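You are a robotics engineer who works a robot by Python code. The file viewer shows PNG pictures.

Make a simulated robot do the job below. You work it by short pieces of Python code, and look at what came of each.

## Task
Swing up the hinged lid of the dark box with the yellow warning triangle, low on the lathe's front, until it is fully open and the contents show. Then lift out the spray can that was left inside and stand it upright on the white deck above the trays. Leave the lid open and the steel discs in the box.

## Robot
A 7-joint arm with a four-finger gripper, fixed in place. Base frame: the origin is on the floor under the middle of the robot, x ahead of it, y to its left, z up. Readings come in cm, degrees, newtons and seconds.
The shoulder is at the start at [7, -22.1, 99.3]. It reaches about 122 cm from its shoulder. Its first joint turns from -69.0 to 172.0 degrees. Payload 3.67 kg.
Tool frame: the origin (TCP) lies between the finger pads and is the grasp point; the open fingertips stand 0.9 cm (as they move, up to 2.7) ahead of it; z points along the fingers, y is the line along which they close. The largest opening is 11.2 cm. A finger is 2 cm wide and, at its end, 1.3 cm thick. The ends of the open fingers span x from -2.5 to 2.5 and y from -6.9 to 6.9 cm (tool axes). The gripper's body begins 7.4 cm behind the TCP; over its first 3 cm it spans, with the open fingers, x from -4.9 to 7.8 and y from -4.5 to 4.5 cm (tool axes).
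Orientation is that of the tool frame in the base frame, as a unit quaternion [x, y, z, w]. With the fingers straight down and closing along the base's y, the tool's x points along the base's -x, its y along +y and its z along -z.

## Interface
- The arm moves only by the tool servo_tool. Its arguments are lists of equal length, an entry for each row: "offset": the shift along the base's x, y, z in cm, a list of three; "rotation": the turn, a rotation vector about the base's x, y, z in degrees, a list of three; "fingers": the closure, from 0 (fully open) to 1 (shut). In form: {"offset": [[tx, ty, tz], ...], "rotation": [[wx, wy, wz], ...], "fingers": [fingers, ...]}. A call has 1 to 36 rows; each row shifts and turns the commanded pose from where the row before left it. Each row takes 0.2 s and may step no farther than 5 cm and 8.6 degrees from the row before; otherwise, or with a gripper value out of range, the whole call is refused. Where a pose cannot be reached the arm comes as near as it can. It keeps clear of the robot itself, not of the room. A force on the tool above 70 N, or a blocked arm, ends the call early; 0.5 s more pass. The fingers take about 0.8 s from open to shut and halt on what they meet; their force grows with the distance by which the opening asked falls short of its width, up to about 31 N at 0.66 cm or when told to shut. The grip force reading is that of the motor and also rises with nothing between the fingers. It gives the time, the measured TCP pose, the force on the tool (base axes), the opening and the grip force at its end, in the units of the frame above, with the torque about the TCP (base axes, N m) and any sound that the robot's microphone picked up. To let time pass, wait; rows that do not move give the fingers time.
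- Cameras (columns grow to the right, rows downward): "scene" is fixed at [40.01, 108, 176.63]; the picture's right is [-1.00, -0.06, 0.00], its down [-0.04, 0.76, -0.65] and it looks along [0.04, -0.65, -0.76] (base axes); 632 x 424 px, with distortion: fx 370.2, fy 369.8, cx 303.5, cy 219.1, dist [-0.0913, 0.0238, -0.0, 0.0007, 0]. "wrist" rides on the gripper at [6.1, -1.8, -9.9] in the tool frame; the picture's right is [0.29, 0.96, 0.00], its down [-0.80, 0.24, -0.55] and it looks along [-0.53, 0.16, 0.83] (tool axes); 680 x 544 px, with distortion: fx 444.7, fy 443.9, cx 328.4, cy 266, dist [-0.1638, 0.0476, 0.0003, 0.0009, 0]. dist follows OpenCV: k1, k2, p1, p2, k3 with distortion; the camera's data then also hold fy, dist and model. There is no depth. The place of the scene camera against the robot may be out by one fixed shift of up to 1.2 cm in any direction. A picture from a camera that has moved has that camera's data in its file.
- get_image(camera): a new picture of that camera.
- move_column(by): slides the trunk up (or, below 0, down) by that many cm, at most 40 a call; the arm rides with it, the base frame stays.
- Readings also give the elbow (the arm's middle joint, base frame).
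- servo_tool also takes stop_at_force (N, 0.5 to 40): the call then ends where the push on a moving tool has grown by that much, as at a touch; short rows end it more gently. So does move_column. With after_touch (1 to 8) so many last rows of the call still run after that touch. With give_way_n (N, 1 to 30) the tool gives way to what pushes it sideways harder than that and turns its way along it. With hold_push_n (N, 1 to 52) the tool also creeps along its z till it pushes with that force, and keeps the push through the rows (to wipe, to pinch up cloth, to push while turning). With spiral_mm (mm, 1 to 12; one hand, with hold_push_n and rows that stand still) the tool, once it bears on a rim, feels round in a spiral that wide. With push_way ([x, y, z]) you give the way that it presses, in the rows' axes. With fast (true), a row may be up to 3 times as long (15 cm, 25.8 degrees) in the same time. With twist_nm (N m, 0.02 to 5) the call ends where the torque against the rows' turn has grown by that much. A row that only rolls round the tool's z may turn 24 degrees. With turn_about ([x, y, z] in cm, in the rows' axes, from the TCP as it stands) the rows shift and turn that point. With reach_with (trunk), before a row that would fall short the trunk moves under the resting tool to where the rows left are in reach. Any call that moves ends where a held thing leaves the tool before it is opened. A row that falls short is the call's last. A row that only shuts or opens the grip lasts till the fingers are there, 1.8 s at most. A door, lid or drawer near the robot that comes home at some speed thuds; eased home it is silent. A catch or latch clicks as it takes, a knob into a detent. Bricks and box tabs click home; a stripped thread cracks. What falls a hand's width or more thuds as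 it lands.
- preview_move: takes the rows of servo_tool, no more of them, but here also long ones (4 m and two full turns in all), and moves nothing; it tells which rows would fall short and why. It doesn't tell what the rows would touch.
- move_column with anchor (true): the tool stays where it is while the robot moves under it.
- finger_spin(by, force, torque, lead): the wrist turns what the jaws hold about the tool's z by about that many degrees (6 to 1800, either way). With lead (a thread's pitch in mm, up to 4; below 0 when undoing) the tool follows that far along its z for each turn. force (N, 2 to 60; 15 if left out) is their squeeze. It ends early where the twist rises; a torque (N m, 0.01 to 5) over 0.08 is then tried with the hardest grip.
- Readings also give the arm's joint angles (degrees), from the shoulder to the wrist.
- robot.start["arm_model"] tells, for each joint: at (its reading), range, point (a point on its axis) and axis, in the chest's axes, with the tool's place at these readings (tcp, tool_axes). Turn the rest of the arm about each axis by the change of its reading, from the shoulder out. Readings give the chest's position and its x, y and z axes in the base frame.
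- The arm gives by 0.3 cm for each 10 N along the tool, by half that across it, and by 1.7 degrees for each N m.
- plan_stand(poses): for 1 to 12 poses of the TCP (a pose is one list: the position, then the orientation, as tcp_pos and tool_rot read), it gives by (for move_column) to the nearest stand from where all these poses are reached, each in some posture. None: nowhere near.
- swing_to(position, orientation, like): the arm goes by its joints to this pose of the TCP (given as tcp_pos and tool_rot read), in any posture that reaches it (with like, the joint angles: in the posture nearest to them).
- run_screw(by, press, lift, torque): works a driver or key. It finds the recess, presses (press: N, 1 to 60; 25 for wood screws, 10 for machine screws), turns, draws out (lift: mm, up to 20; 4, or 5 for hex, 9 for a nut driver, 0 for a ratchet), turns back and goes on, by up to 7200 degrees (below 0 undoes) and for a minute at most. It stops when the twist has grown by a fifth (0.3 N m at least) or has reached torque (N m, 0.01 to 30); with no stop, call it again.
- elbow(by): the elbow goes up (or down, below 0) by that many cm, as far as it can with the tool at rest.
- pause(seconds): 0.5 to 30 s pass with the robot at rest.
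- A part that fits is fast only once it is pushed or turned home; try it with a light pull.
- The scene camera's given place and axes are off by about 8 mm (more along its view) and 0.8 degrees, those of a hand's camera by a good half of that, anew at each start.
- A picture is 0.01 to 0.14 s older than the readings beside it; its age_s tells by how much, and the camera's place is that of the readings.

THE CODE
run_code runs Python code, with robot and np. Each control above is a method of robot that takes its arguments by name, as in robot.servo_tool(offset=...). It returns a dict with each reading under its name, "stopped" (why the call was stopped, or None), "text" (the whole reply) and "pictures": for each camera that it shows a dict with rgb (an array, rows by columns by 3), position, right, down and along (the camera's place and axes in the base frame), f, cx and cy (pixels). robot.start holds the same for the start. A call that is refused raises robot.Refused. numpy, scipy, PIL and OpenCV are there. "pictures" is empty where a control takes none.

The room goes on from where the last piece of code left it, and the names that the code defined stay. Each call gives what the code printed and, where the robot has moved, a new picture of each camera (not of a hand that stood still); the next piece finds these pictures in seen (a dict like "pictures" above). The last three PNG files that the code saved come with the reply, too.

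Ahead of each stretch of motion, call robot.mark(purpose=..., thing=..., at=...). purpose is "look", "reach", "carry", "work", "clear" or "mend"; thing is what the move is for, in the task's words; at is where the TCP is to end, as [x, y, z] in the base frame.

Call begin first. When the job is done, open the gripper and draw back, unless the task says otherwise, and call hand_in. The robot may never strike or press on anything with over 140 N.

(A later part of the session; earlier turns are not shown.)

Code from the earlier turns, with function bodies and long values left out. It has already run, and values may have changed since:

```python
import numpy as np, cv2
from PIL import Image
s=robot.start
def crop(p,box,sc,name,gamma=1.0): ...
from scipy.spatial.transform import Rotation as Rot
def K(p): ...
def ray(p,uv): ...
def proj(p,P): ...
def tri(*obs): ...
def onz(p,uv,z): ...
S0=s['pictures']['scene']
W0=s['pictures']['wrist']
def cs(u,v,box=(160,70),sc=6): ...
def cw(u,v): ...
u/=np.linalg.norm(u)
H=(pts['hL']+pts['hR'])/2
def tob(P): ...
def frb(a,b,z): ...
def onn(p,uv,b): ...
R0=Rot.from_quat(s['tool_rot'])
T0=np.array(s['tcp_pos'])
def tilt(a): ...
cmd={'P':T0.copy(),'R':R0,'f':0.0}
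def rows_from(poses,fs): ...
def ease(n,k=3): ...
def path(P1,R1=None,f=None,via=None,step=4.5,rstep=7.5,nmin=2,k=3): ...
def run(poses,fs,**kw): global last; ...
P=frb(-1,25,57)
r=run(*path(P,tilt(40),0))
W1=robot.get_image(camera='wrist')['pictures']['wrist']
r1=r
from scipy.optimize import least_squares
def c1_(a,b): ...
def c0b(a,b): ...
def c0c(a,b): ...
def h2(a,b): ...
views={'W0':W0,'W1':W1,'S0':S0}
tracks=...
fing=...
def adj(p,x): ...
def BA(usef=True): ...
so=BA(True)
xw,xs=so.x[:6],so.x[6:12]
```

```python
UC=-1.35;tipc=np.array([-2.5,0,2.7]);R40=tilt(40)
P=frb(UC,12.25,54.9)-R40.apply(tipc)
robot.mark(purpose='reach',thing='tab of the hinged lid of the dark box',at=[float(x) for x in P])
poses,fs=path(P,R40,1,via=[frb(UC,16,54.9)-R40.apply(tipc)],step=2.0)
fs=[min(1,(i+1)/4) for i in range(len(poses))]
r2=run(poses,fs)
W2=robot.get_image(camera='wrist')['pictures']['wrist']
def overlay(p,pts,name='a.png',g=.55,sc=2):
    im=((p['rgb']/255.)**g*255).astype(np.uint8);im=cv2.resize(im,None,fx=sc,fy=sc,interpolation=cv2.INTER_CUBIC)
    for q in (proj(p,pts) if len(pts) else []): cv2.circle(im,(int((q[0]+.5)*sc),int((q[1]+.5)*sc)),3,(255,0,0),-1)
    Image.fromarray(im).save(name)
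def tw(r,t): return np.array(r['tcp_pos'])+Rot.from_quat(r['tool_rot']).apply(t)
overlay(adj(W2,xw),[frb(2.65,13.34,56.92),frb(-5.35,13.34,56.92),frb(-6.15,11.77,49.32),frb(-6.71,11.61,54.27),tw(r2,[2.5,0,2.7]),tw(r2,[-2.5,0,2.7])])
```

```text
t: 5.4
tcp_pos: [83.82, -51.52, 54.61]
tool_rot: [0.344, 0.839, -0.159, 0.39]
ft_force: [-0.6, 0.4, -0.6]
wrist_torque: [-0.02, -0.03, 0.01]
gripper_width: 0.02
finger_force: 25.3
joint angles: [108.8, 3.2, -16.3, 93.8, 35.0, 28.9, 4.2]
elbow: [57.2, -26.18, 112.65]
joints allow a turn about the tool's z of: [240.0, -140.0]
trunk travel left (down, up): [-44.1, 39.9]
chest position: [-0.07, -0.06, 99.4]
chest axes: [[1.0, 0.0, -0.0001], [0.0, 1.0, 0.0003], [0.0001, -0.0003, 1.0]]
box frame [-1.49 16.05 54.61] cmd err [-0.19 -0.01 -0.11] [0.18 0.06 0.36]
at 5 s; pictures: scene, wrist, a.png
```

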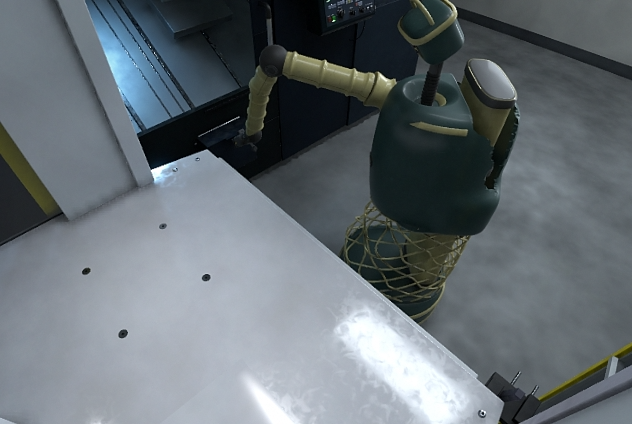

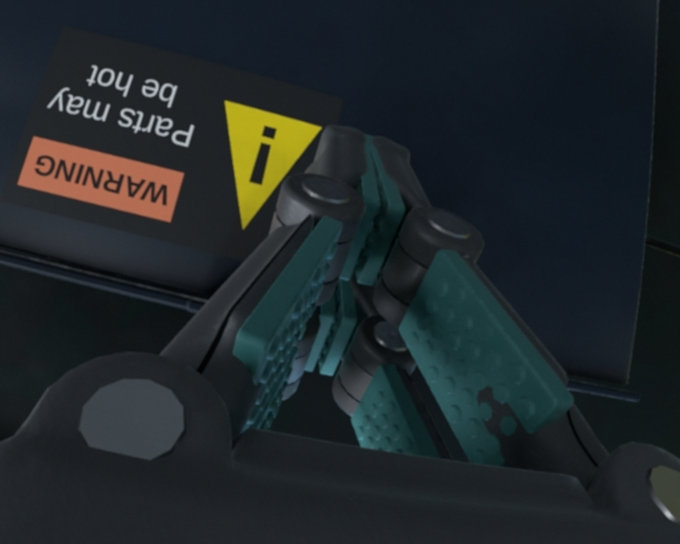

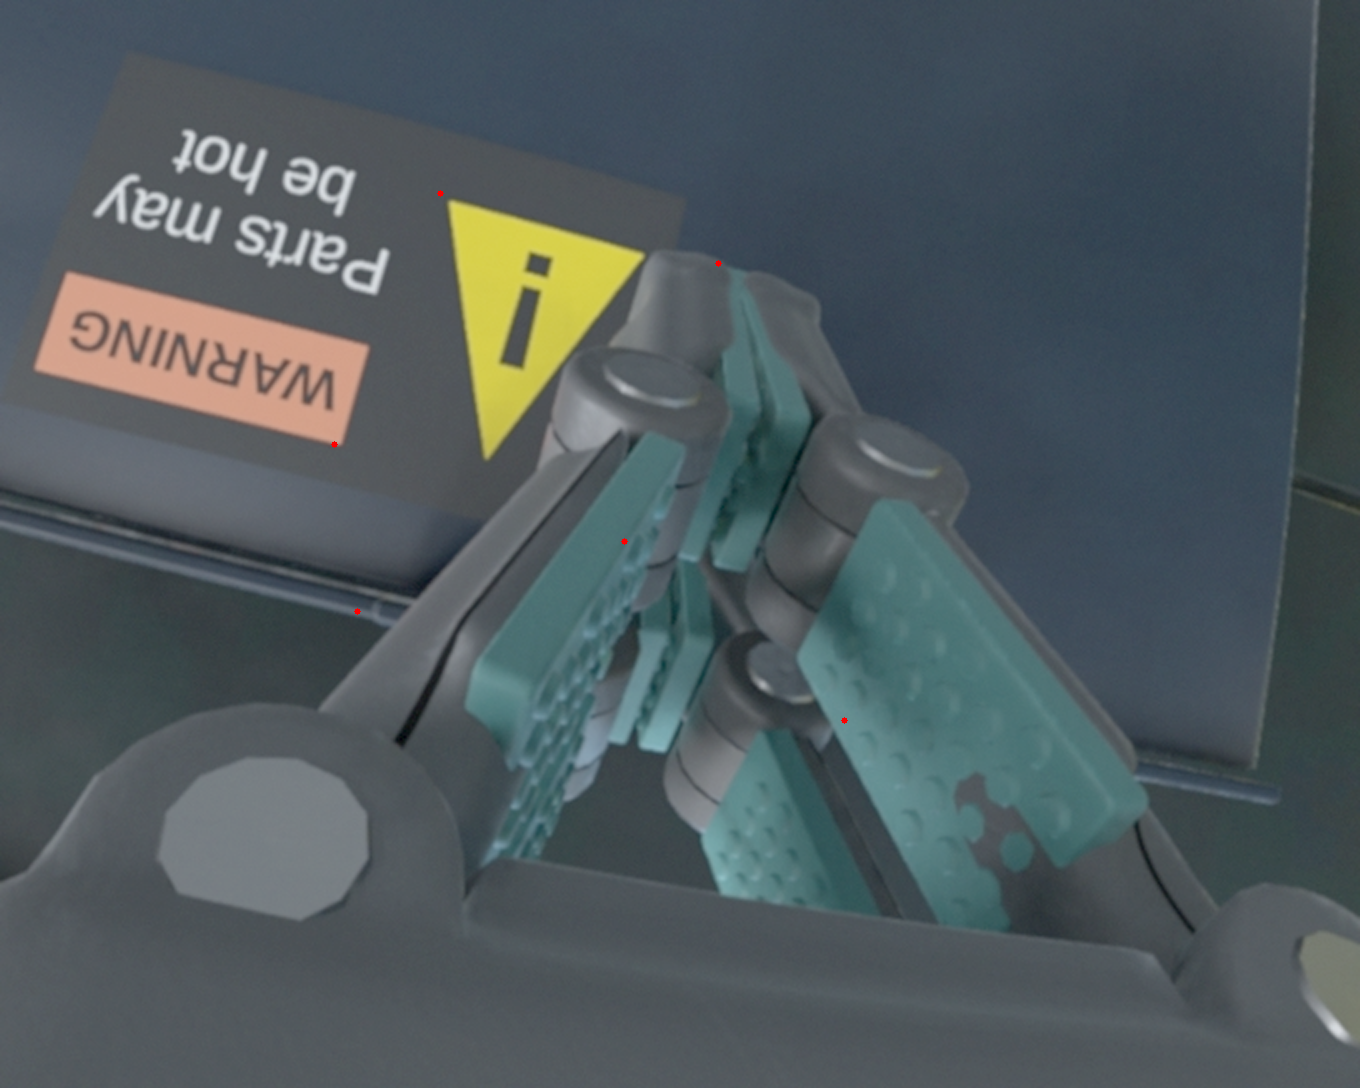

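```python
views['W2']=W2
tracks['triA']['W2']=h2(447,200);tracks['warnT']['W2']=h2(342,446)
tracks['frontL']['W2']=h2(1279,803)
tracks['triB']={'W1':c1_(543,148),'W2':h2(646,254)}
tracks['triC']={'W1':c1_(286,484),'W2':h2(486,461)}
tracks['tabR']={'W1':c1_(118,708),'W2':h2(375,622)}
so=BA(True);xw,xs=so.x[:6],so.x[6:12]
print('corner',tob(tw(r2,tipc)))
```

```text
cost 11.020979043809005 wrist [-0.42  0.16  0.11 -0.07  0.18  0.14] scene [ 0.16 -0.16 -0.06  0.49  0.39  0.18] fing [ 0.01  0.07 -0.08]
tabL [ 2.82 13.82 56.69] [ 2.67 13.56 56.98]
hingeL [13.99  0.27 56.1 ] [12.81  0.71 57.2 ]
hingeR [-14.3   -0.67  54.13] [-15.25   0.75  57.17]
triA [-5.36 11.69 48.42] [-6.01 11.97 49.47]
botL [13.56 12.03 32.45] [13.42 11.81 32.67]
warnT [-6.41 12.02 54.06] [-6.58 11.82 54.32]
botR [-15.28  11.02  30.43] [-16.17  11.92  33.5 ]
frontR [-15.33  11.21  54.66] [-16.35  12.12  57.32]
frontL [15.22 11.93 55.96] [13.89 12.15 57.01]
triB [-1.99 12.17 49.2 ] [-2.22 11.64 49.31]
triC [-3.84 12.29 53.78] [-4.11 11.81 53.96]
tabR [-4.81 14.   56.8 ] [-5.07 13.79 57.04]
corner [-1.47 12.37 54.78]
at 5 s; pictures: none, as the robot has not moved
```

```python
print('rail',tob(tri((adj(S0,xs),cs(272,248)),(adj(W0,xw),cw(432,1015)))[0]),'floorline',tob(onz(adj(W0,xw),(265,112),0)))
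HN,HZ=0.65,57.15
def arcP(th,r): return frb(UC,HN+r*np.cos(np.radians(th)),HZ+r*np.sin(np.radians(th)))-R40.apply(tipc)
Ps=[frb(UC,12.25,z)-R40.apply(tipc) for z in (55.6,56.5,57.4)]
for th in (6,12,18,25,32,39,46,53,60,67,73,78,82):
    Ps.append(arcP(th,np.interp(th,[0,30,90],[11.6,11.2,11.2])))
robot.mark(purpose='work',thing='hinged lid of the dark box',at=[float(x) for x in Ps[-1]])
r3=run([(p,R40) for p in Ps],[1]*len(Ps))
W3=robot.get_image(camera='wrist')['pictures']['wrist'];S3=robot.get_image(camera='scene')['pictures']['scene']
overlay(W3,[]);crop(S3,(160,70,320,200),6,'b.png',0.55)
```

```text
rail [ 5.47  0.53 69.8 ] floorline [-11.25  -2.47   0.  ]
t: 9.0
tcp_pos: [90.87, -58.43, 67.99]
tool_rot: [0.344, 0.84, -0.159, 0.389]
ft_force: [-1.8, 3.2, 0.3]
wrist_torque: [-0.02, -0.02, 0.07]
gripper_width: 0.02
finger_force: 23.6
joint angles: [116.1, 3.1, -24.5, 86.9, 37.2, 13.2, -0.9]
elbow: [54.77, -26.34, 119.23]
joints allow a turn about the tool's z of: [250.0, -280.0]
trunk travel left (down, up): [-44.1, 39.9]
chest position: [-0.05, -0.07, 99.4]
chest axes: [[1.0, 0.0001, -0.0003], [-0.0001, 1.0, 0.0004], [0.0003, -0.0004, 1.0]]
box frame [-1.41  6.18 67.99] cmd err [-0.25  0.16 -0.07] [0.24 0.2  0.38]
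at 9 s; pictures: scene, wrist, a.png, b.png
```

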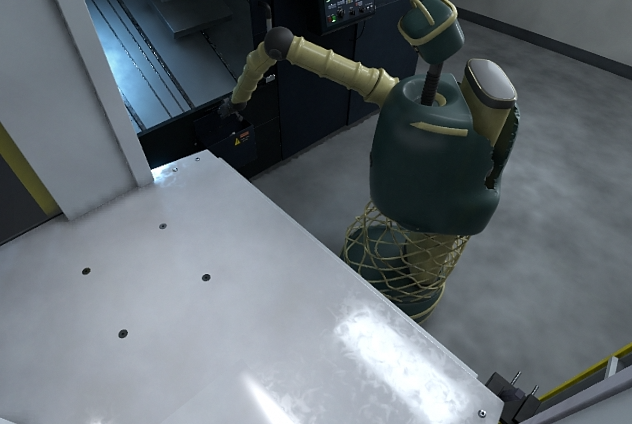

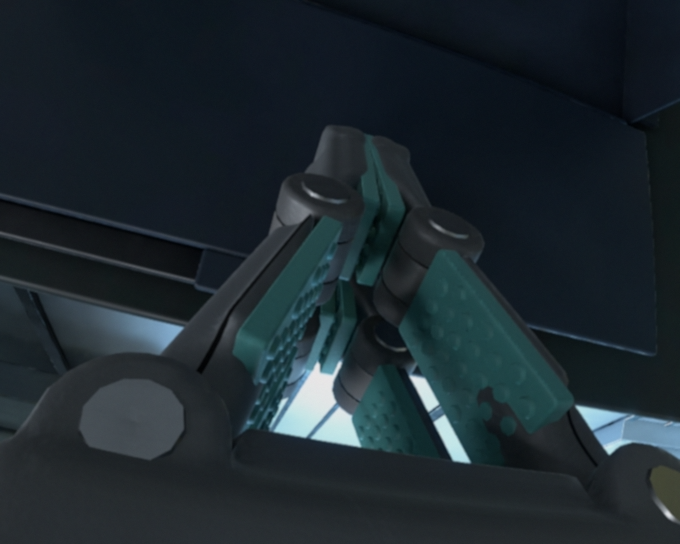

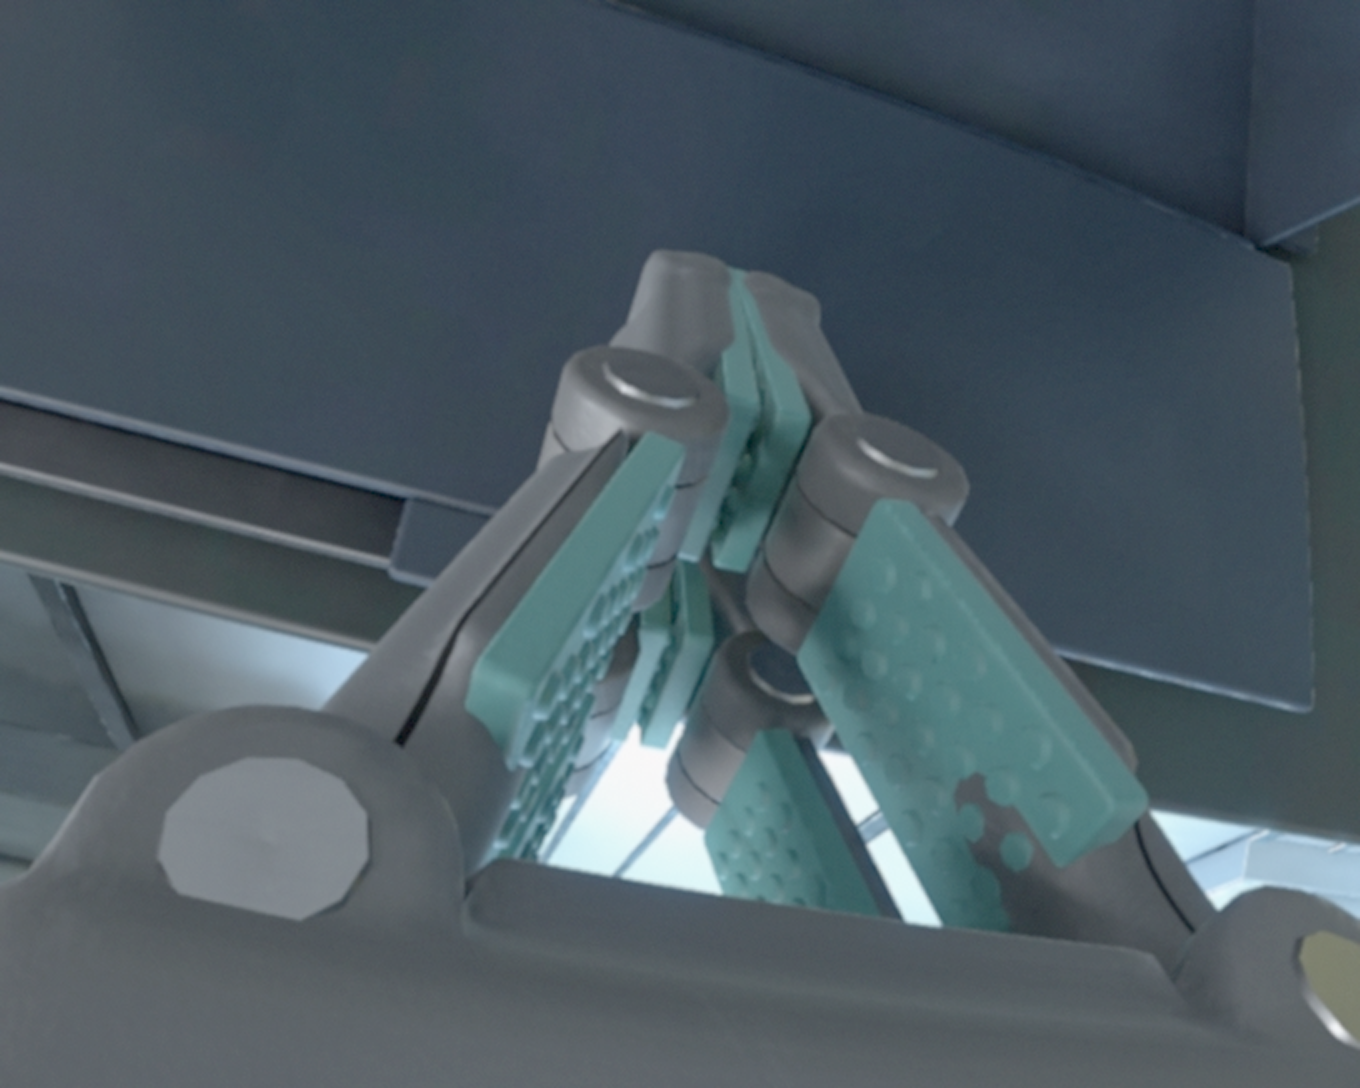

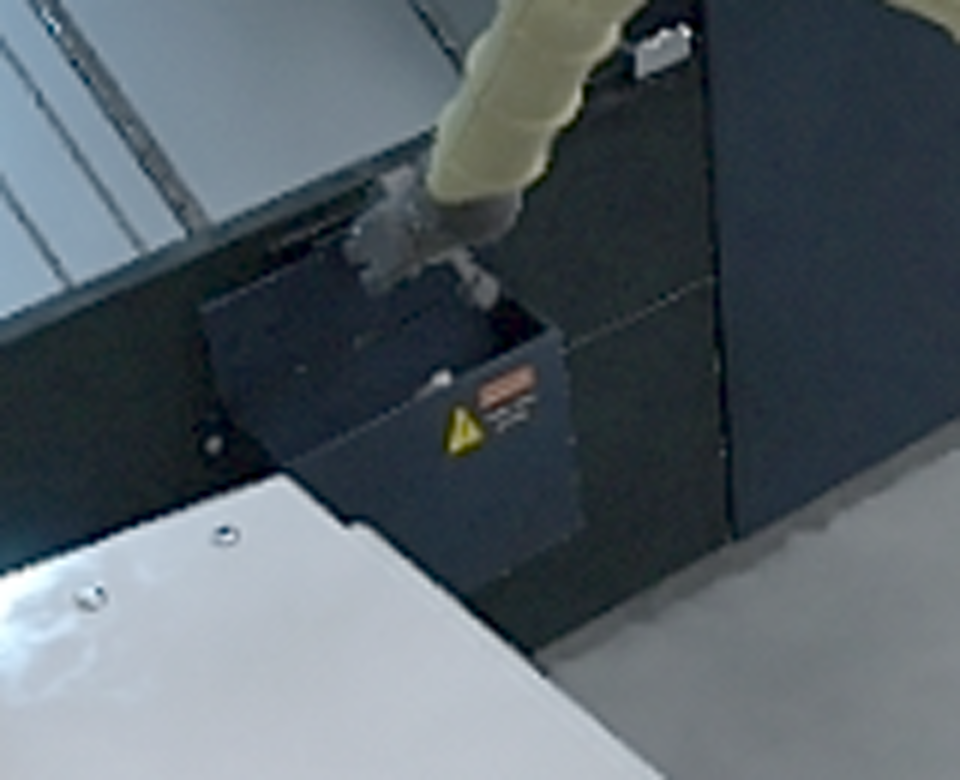

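```python
def onu(p,uv,a):
    o,d=ray(p,uv);return o+d*(a-(o-H)@u)/(d@u)
print('corner',tob(onu(adj(W3,xw),h2(1312,708),13.9)),tob(onu(adj(W3,xw),h2(1290,262),13.9)))
Ps=[arcP(th,11.2) for th in np.arange(84,107,2)]
robot.mark(purpose='work',thing='hinged lid of the dark box',at=[float(x) for x in arcP(96,11.2)])
r4=run([(p,R40) for p in Ps],[1]*len(Ps),stop_at_force=6)
W4=robot.get_image(camera='wrist')['pictures']['wrist'];S4=robot.get_image(camera='scene')['pictures']['scene']
print('corner',tob(tw(r4,tipc)))
overlay(W4,[]);crop(S4,(160,70,320,200),6,'b.png',0.55)
```

```text
corner [13.9   2.66 68.3 ] [13.9   0.86 56.86]
t: 10.6
tcp_pos: [91.9, -59.48, 68.25]
tool_rot: [0.345, 0.839, -0.16, 0.39]
ft_force: [-0.4, 2.1, 1.1]
wrist_torque: [-0.03, -0.03, 0.02]
gripper_width: 0.02
finger_force: 23.5
joint angles: [115.1, 3.3, -25.4, 84.5, 37.7, 11.6, -1.0]
elbow: [55.24, -26.65, 117.87]
joints allow a turn about the tool's z of: [250.0, -350.0]
trunk travel left (down, up): [-44.2, 39.8]
chest position: [-0.05, -0.07, 99.4]
chest axes: [[1.0, 0.0, -0.0002], [0.0, 1.0, 0.0004], [0.0002, -0.0004, 1.0]]
stopped in row 5: the force on the tool changed by as much as was asked; the commanded pose now lies on the row's line, as far along as the tool got
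box frame [-1.43  4.71 68.25] cmd err [-2.51  2.39  0.51] [0.13 0.08 0.21]
corner [-1.41  1.03 68.42]
at 11 s; pictures: scene, wrist, a.png, b.png
```

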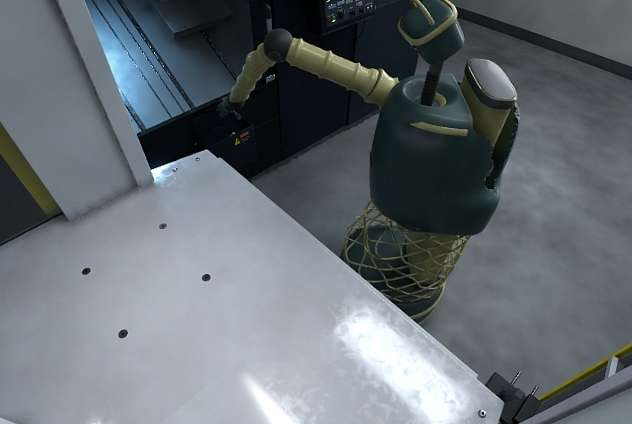

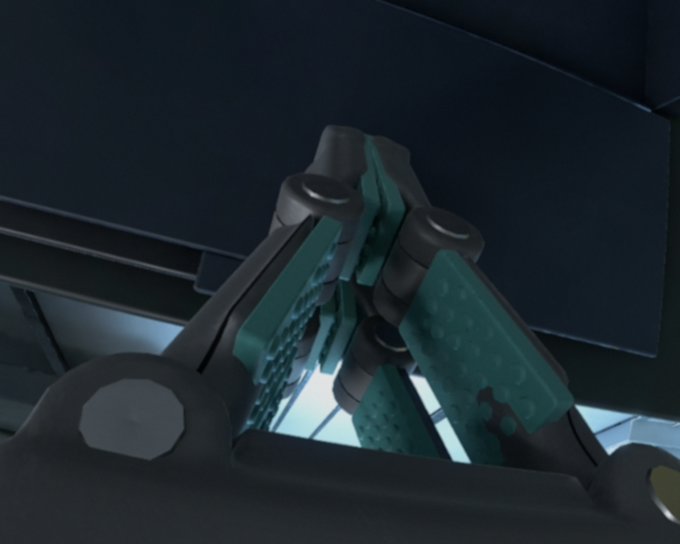

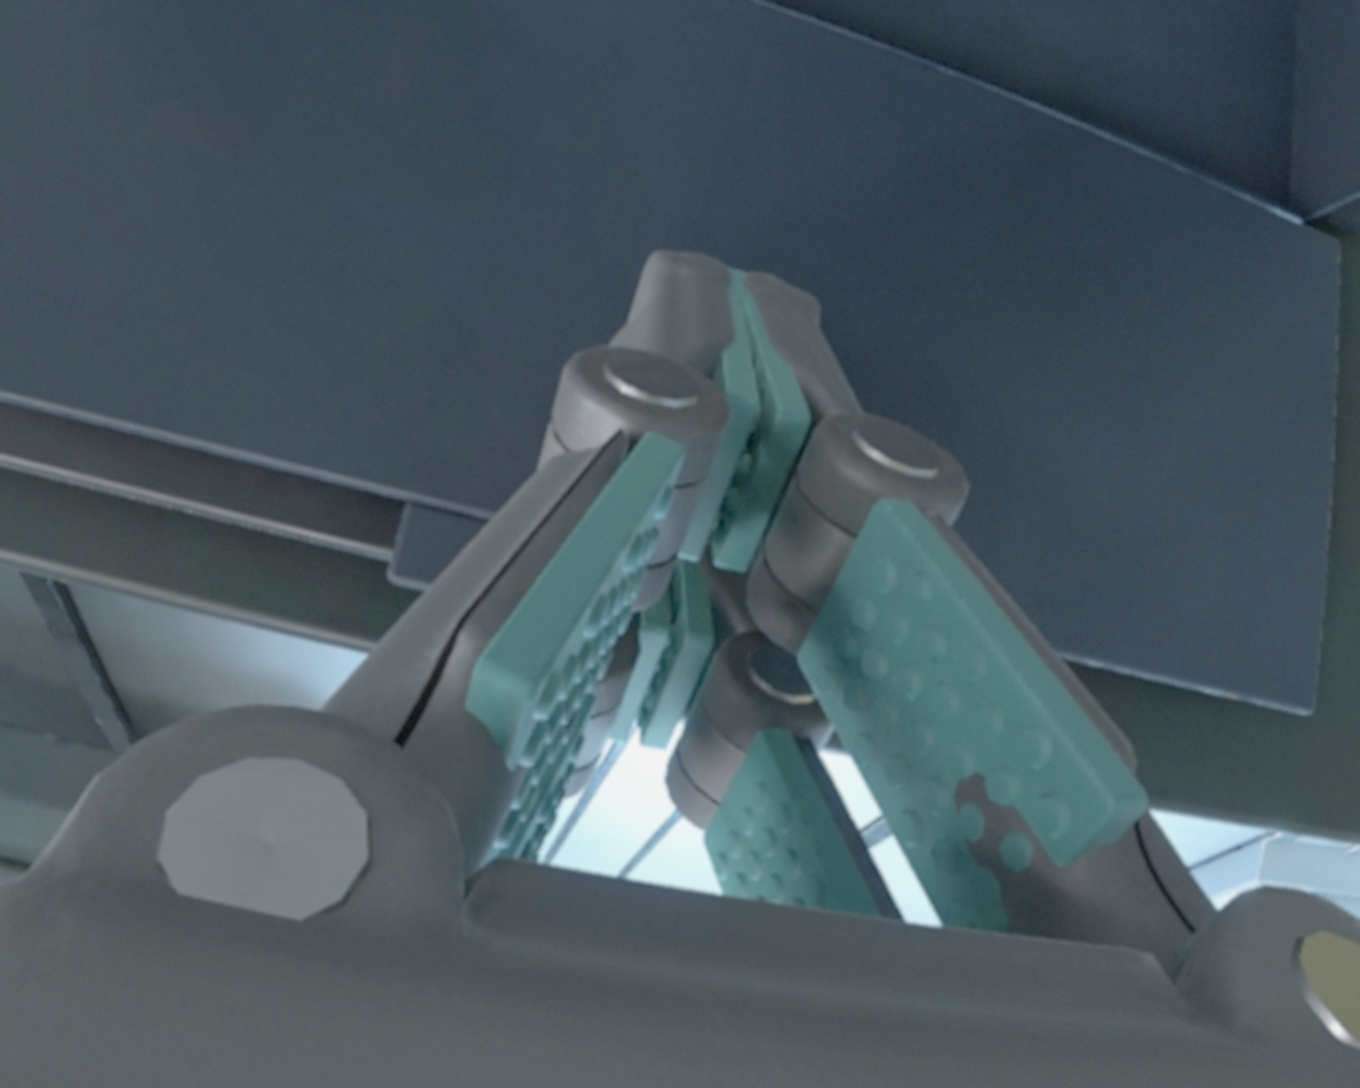

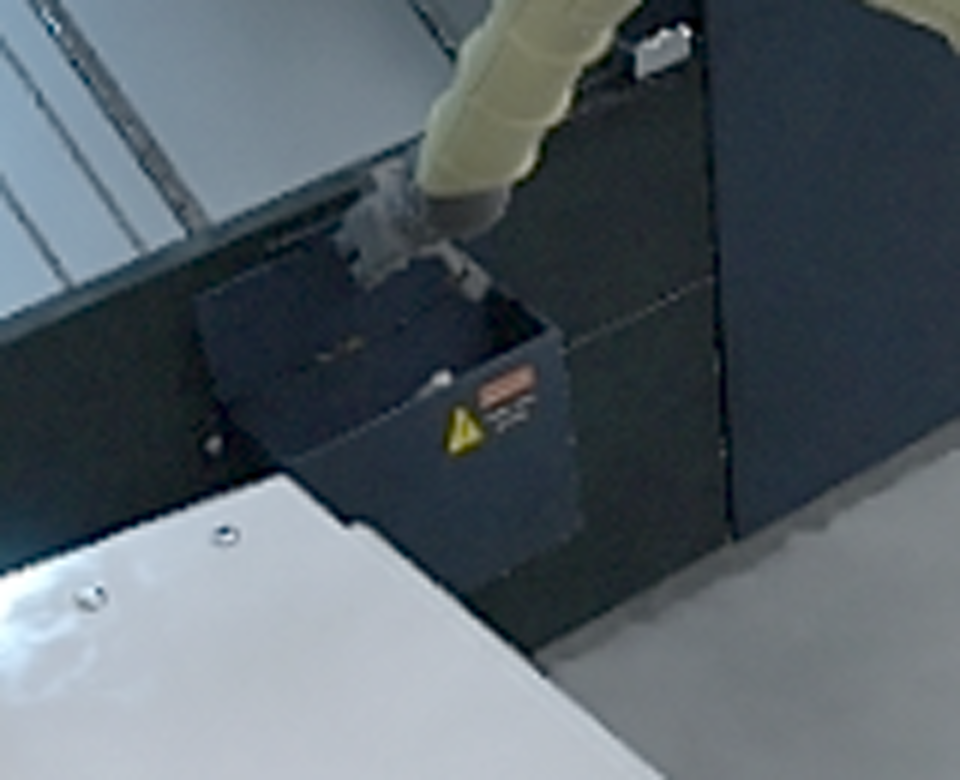

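```python
print('lid corner',tob(onu(adj(W4,xw),h2(1313,712),13.9)),tob(onu(adj(W4,xw),h2(1339,238),13.9)))
for b in (3.5,6.3,9): print(tob(onn(adj(S4,xs),cs(441,379),b)))
acc=np.mean([robot.get_image(camera='scene')['pictures']['scene']['rgb'].astype(float) for i in range(3)],0)
crop({'rgb':acc},(210,110,260,150),20,'a.png',0.5)
```

```text
lid corner [13.9   1.36 68.7 ] [13.9   0.97 57.19]
[-7.43  3.5  51.1 ]
[-5.86  6.3  53.35]
[-4.34  9.   55.53]
at 11 s; pictures: a.png
```

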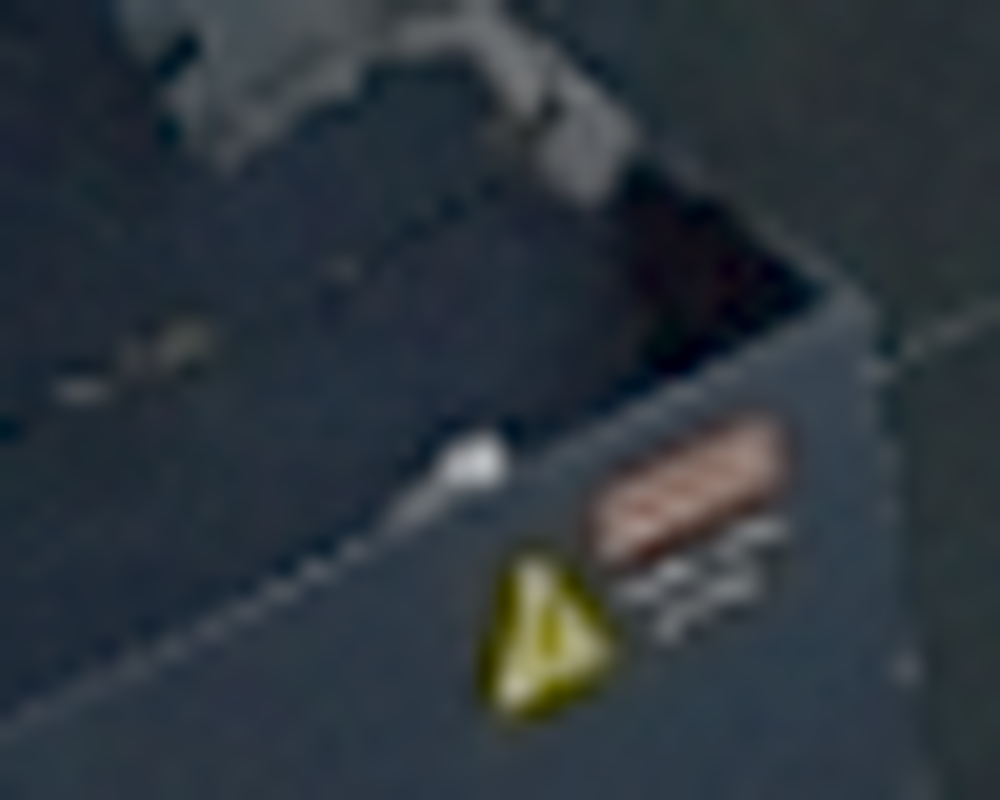

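```python
R80=tilt(80);P=frb(-5.8,8.8,64)
robot.mark(purpose='reach',thing='spray can',at=[float(x) for x in P])
r5=run(*path(P,R80,0.2,via=[frb(-3,10,69)],step=2,rstep=6))
W5=robot.get_image(camera='wrist')['pictures']['wrist'];S5=robot.get_image(camera='scene')['pictures']['scene']
overlay(W5,[]);crop(S5,(160,70,320,200),6,'b.png',0.55)
```

```text
t: 12.9
tcp_pos: [85.87, -59.79, 63.76]
tool_rot: [0.382, 0.92, -0.033, 0.081]
ft_force: [0.2, 0.2, 0.7]
wrist_torque: [-0.02, -0.02, 0.02]
gripper_width: 8.92
finger_force: 0.1
joint angles: [112.8, 9.2, -29.6, 73.0, 33.3, -36.7, 0.4]
elbow: [55.13, -32.39, 116.58]
joints allow a turn about the tool's z of: [190.0, -230.0]
trunk travel left (down, up): [-44.2, 39.8]
chest position: [-0.06, -0.07, 99.4]
chest axes: [[1.0, 0.0, -0.0002], [0.0, 1.0, 0.0004], [0.0002, -0.0004, 1.0]]
box frame [-5.9   8.76 63.76] cmd err [-0.05 -0.1  -0.24] [ 0.02 -0.07 -0.19]
at 13 s; pictures: scene, wrist, a.png, b.png
```

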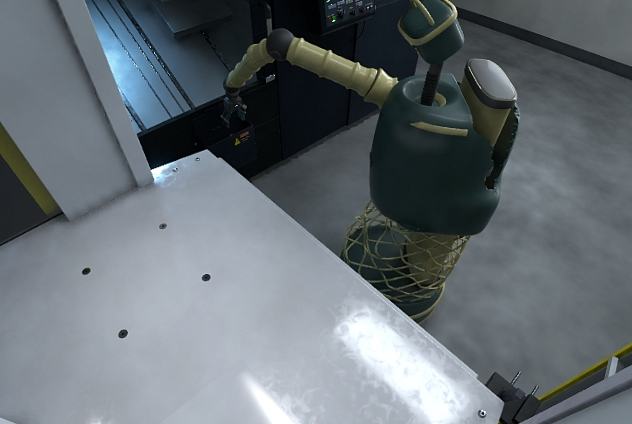

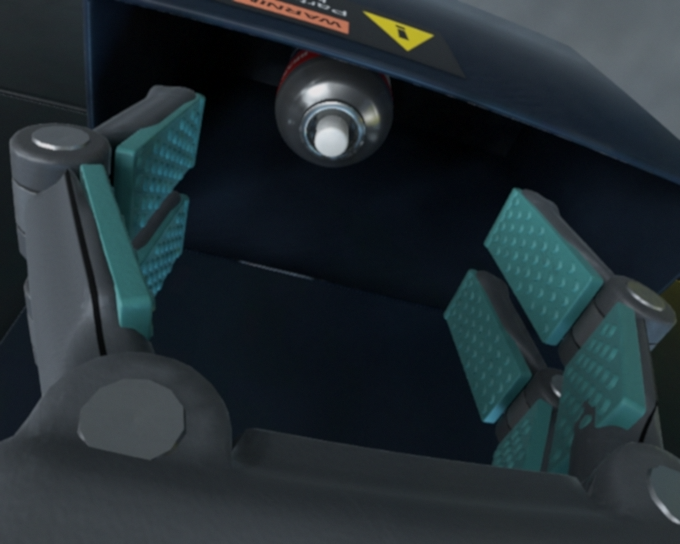

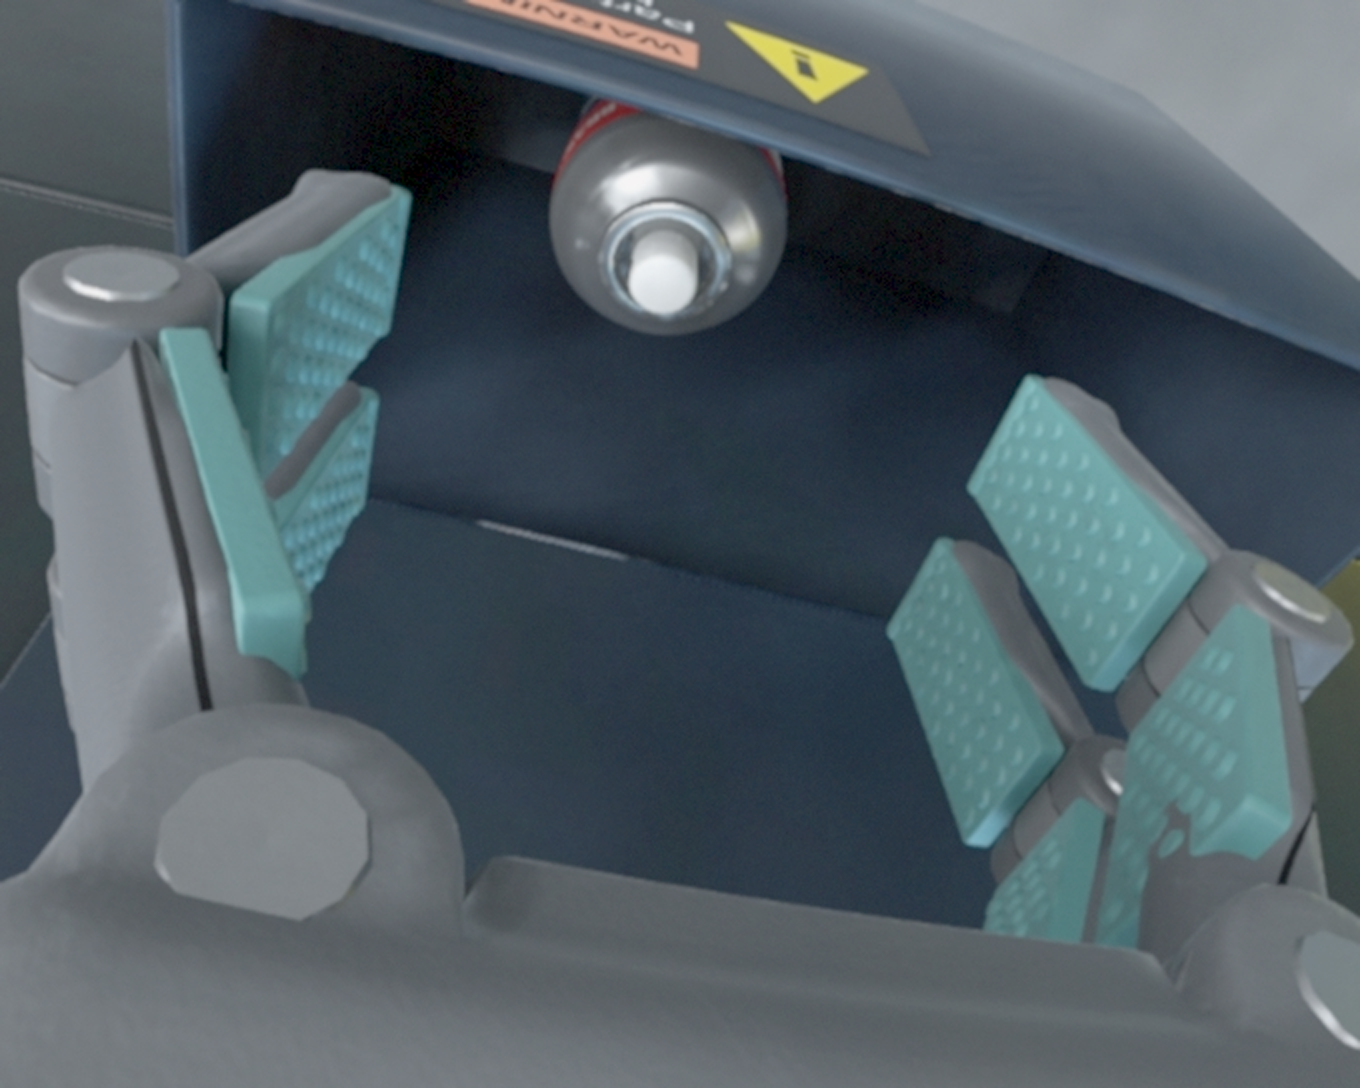

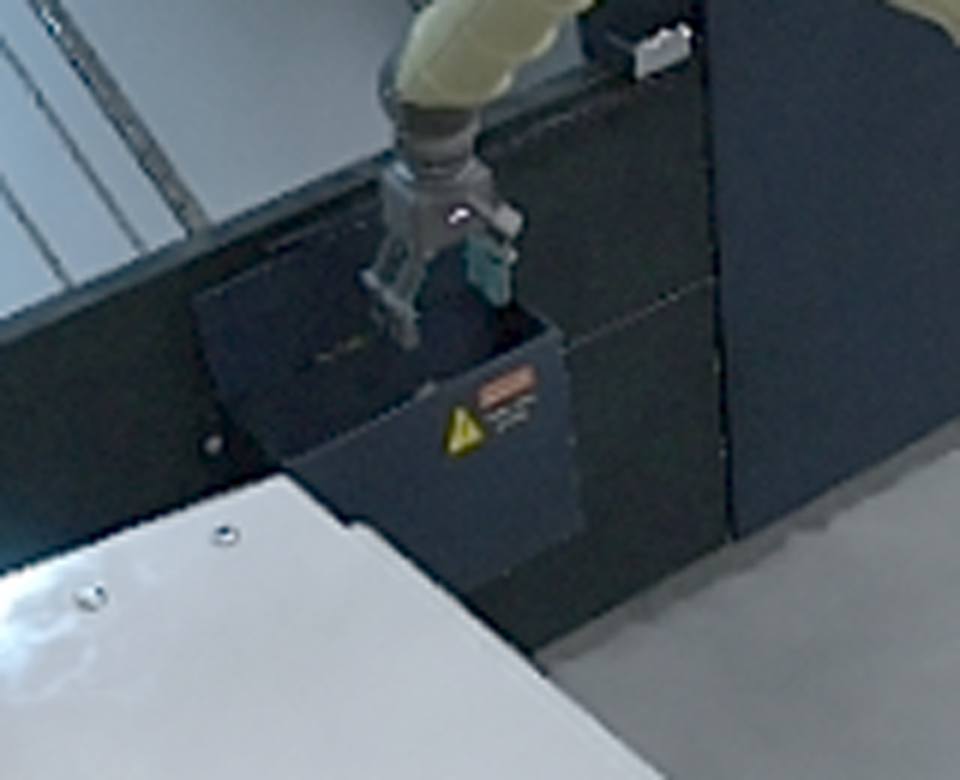

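```python
views['W5']=W5
tracks['triA']['W5']=h2(724,21);tracks['triB']['W5']=h2(870,71);tracks['triC']['W5']=h2(815,104);tracks['warnT']['W5']=h2(697,69);tracks['botL']['W5']=h2(1140,92)
so=BA(True);xw,xs=so.x[:6],so.x[6:12]
X,e=tri((adj(S4,xs),cs(441,378)),(adj(W5,xw),h2(663,283)));print(tob(X),e)
A5=adj(W5,xw)
for z in (55,54,53,52,51,50,49,48,47):
    print(z,tob(onz(A5,h2(663,283),z)),tob(onz(A5,h2(665,262),z)),tob(onz(A5,h2(668,220),z)),np.linalg.norm(onz(A5,h2(549,217),z)-onz(A5,h2(787,217),z)).round(2))
print('floor corner',tob(onn(A5,h2(1017,313),1.0)),tob(onu(A5,h2(1017,313),13.1)))
crop(W5,(240,20,430,190),6,'a.png',0.6)
crop(S5,(210,110,260,150),20,'b.png',0.5)
```

```text
cost 14.175504817670292 wrist [-0.39  0.09  0.26 -0.12  0.08 -0.07] scene [ 0.16 -0.16 -0.02  0.5   0.37  0.15] fing [0.01 0.03 0.  ]
tabL [ 2.82 13.82 56.69] [ 2.67 13.44 56.92]
hingeL [13.99  0.27 56.1 ] [12.79  0.58 57.12]
hingeR [-14.3   -0.67  54.13] [-15.23   0.59  57.12]
triA [-5.4  11.75 48.44] [-6.01 11.69 49.37]
botL [13.62 12.02 32.46] [13.33 11.64 32.6 ]
warnT [-6.36 11.99 54.06] [-6.57 11.65 54.27]
botR [-15.28  11.02  30.43] [-16.18  11.66  33.36]
frontR [-15.33  11.21  54.66] [-16.35  11.96  57.25]
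frontL [15.22 11.93 55.96] [13.89 12.02 56.88]
triB [-1.93 12.01 49.15] [-2.22 11.68 49.34]
triC [-3.81 11.95 53.73] [-4.09 11.63 53.9 ]
tabR [-4.81 14.   56.8 ] [-5.06 13.45 56.98]
[-5.71  6.59 53.66] [0.1, 0.1]
55 [-5.92  7.37 55.  ] [-6.02  7.85 55.  ] [-6.23  8.78 55.  ] 4.86
54 [-5.81  6.85 54.  ] [-5.92  7.37 54.  ] [-6.14  8.35 54.  ] 5.15
53 [-5.7   6.34 53.  ] [-5.81  6.88 53.  ] [-6.05  7.91 53.  ] 5.43
52 [-5.59  5.82 52.  ] [-5.71  6.4  52.  ] [-5.96  7.48 52.  ] 5.71
51 [-5.49  5.31 51.  ] [-5.61  5.91 51.  ] [-5.87  7.05 51.  ] 5.99
50 [-5.38  4.8  50.  ] [-5.51  5.42 50.  ] [-5.78  6.62 50.  ] 6.27
49 [-5.27  4.28 49.  ] [-5.41  4.94 49.  ] [-5.7   6.19 49.  ] 6.55
48 [-5.16  3.77 48.  ] [-5.31  4.45 48.  ] [-5.61  5.75 48.  ] 6.83
47 [-5.06  3.26 47.  ] [-5.2   3.97 47.  ] [-5.52  5.32 47.  ] 7.11
floor corner [12.57  1.   34.9 ] [13.1   0.6  33.92]
at 13 s; pictures: a.png, b.png
```

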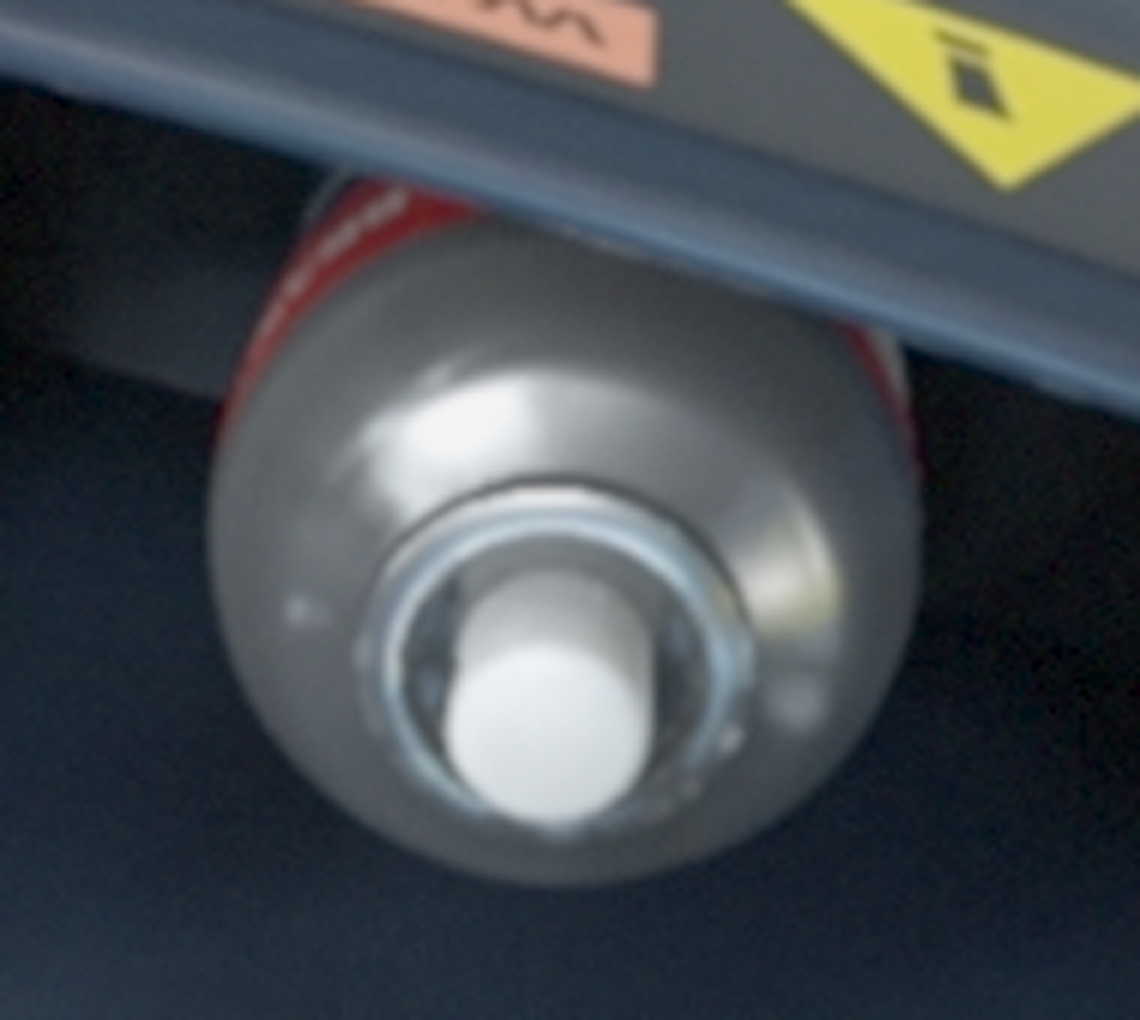

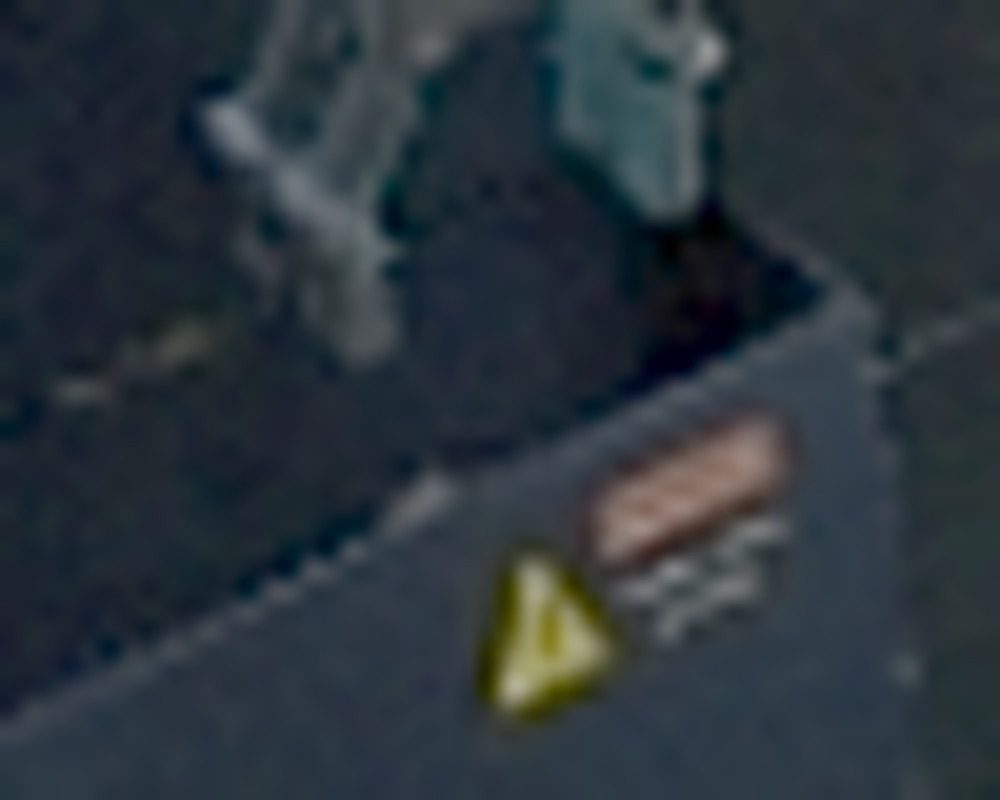

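```python
X,e=tri((adj(S5,xs),cs(432,488,(210,110),20)),(A5,h2(663,300)));print('alt',tob(X),e)
R5=Rot.from_quat(r5['tool_rot']);T5=np.array(r5['tcp_pos'])
def tray(uv):
    o,d=ray(A5,uv);return R5.inv().apply(o-T5),R5.inv().apply(d)
def tx(uv,x):
    o,d=tray(uv);return o+d*(x-o[0])/d[0]
print('cam',tray((0,0))[0])
for x in (2.5,2.8,3.1,3.5): print(x,tx((132,418),x),tx((686,497),x),tx((250,429),x),tx((577,477),x))
print('tips',tx(h2(412,190),2.5),tx(h2(1029,374),2.5),'pad base',tx(h2(268,292),2.5),tx(h2(1188,570),2.5),'knuckle',tx(h2(121,274),2.5),tx(h2(20,285),2.5),tx(h2(1290,590),2.5))
AS=adj(S0,xs);box=(245,0,305,50);sc=20
im=((S0['rgb'][box[1]:box[3],box[0]:box[2]]/255.)**.5*255).astype(np.uint8);im=cv2.resize(im,None,fx=sc,fy=sc,interpolation=cv2.INTER_CUBIC)
for t in [(0,0,0),(6.1,-1.8,-9.9),(-4.9,0,-7.4),(-4.9,0,-10.4),(7.8,-1,-9),(3.1,4.5,-7.4),(-3.1,4.5,-7.4),(2.5,6.9,.9),(-2.5,6.9,.9)]:
    q=proj(AS,tw(s,t))[0];cv2.circle(im,(int((q[0]-box[0]+.5)*sc),int((q[1]-box[1]+.5)*sc)),4,(255,0,0),-1)
Image.fromarray(im).save('a.png')
crop(S5,(210,80,260,135),20,'b.png',0.5)
```

```text
alt [-5.29  5.17 52.1 ] [0.27, 0.27]
cam [ 5.88 -1.88 -9.71]
2.5 [ 2.5  -2.58 -7.48] [ 2.5   3.52 -7.43] [ 2.5  -1.58 -7.34] [ 2.5   1.94 -7.33]
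2.8 [ 2.8  -2.52 -7.68] [ 2.8   3.04 -7.63] [ 2.8  -1.61 -7.55] [ 2.8   1.6  -7.54]
3.1 [ 3.1  -2.46 -7.88] [ 3.1   2.56 -7.84] [ 3.1  -1.64 -7.76] [ 3.1   1.26 -7.75]
3.5 [ 3.5  -2.38 -8.14] [ 3.5   1.92 -8.1 ] [ 3.5  -1.67 -8.04] [ 3.5   0.81 -8.03]
tips [ 2.5  -4.26  2.27] [2.5  4.98 2.37] pad base [ 2.5  -4.53 -2.12] [ 2.5   4.93 -2.65] knuckle [ 2.5  -5.74 -2.5 ] [ 2.5  -6.27 -3.16] [ 2.5   6.61 -2.39]
at 13 s; pictures: a.png, b.png
```

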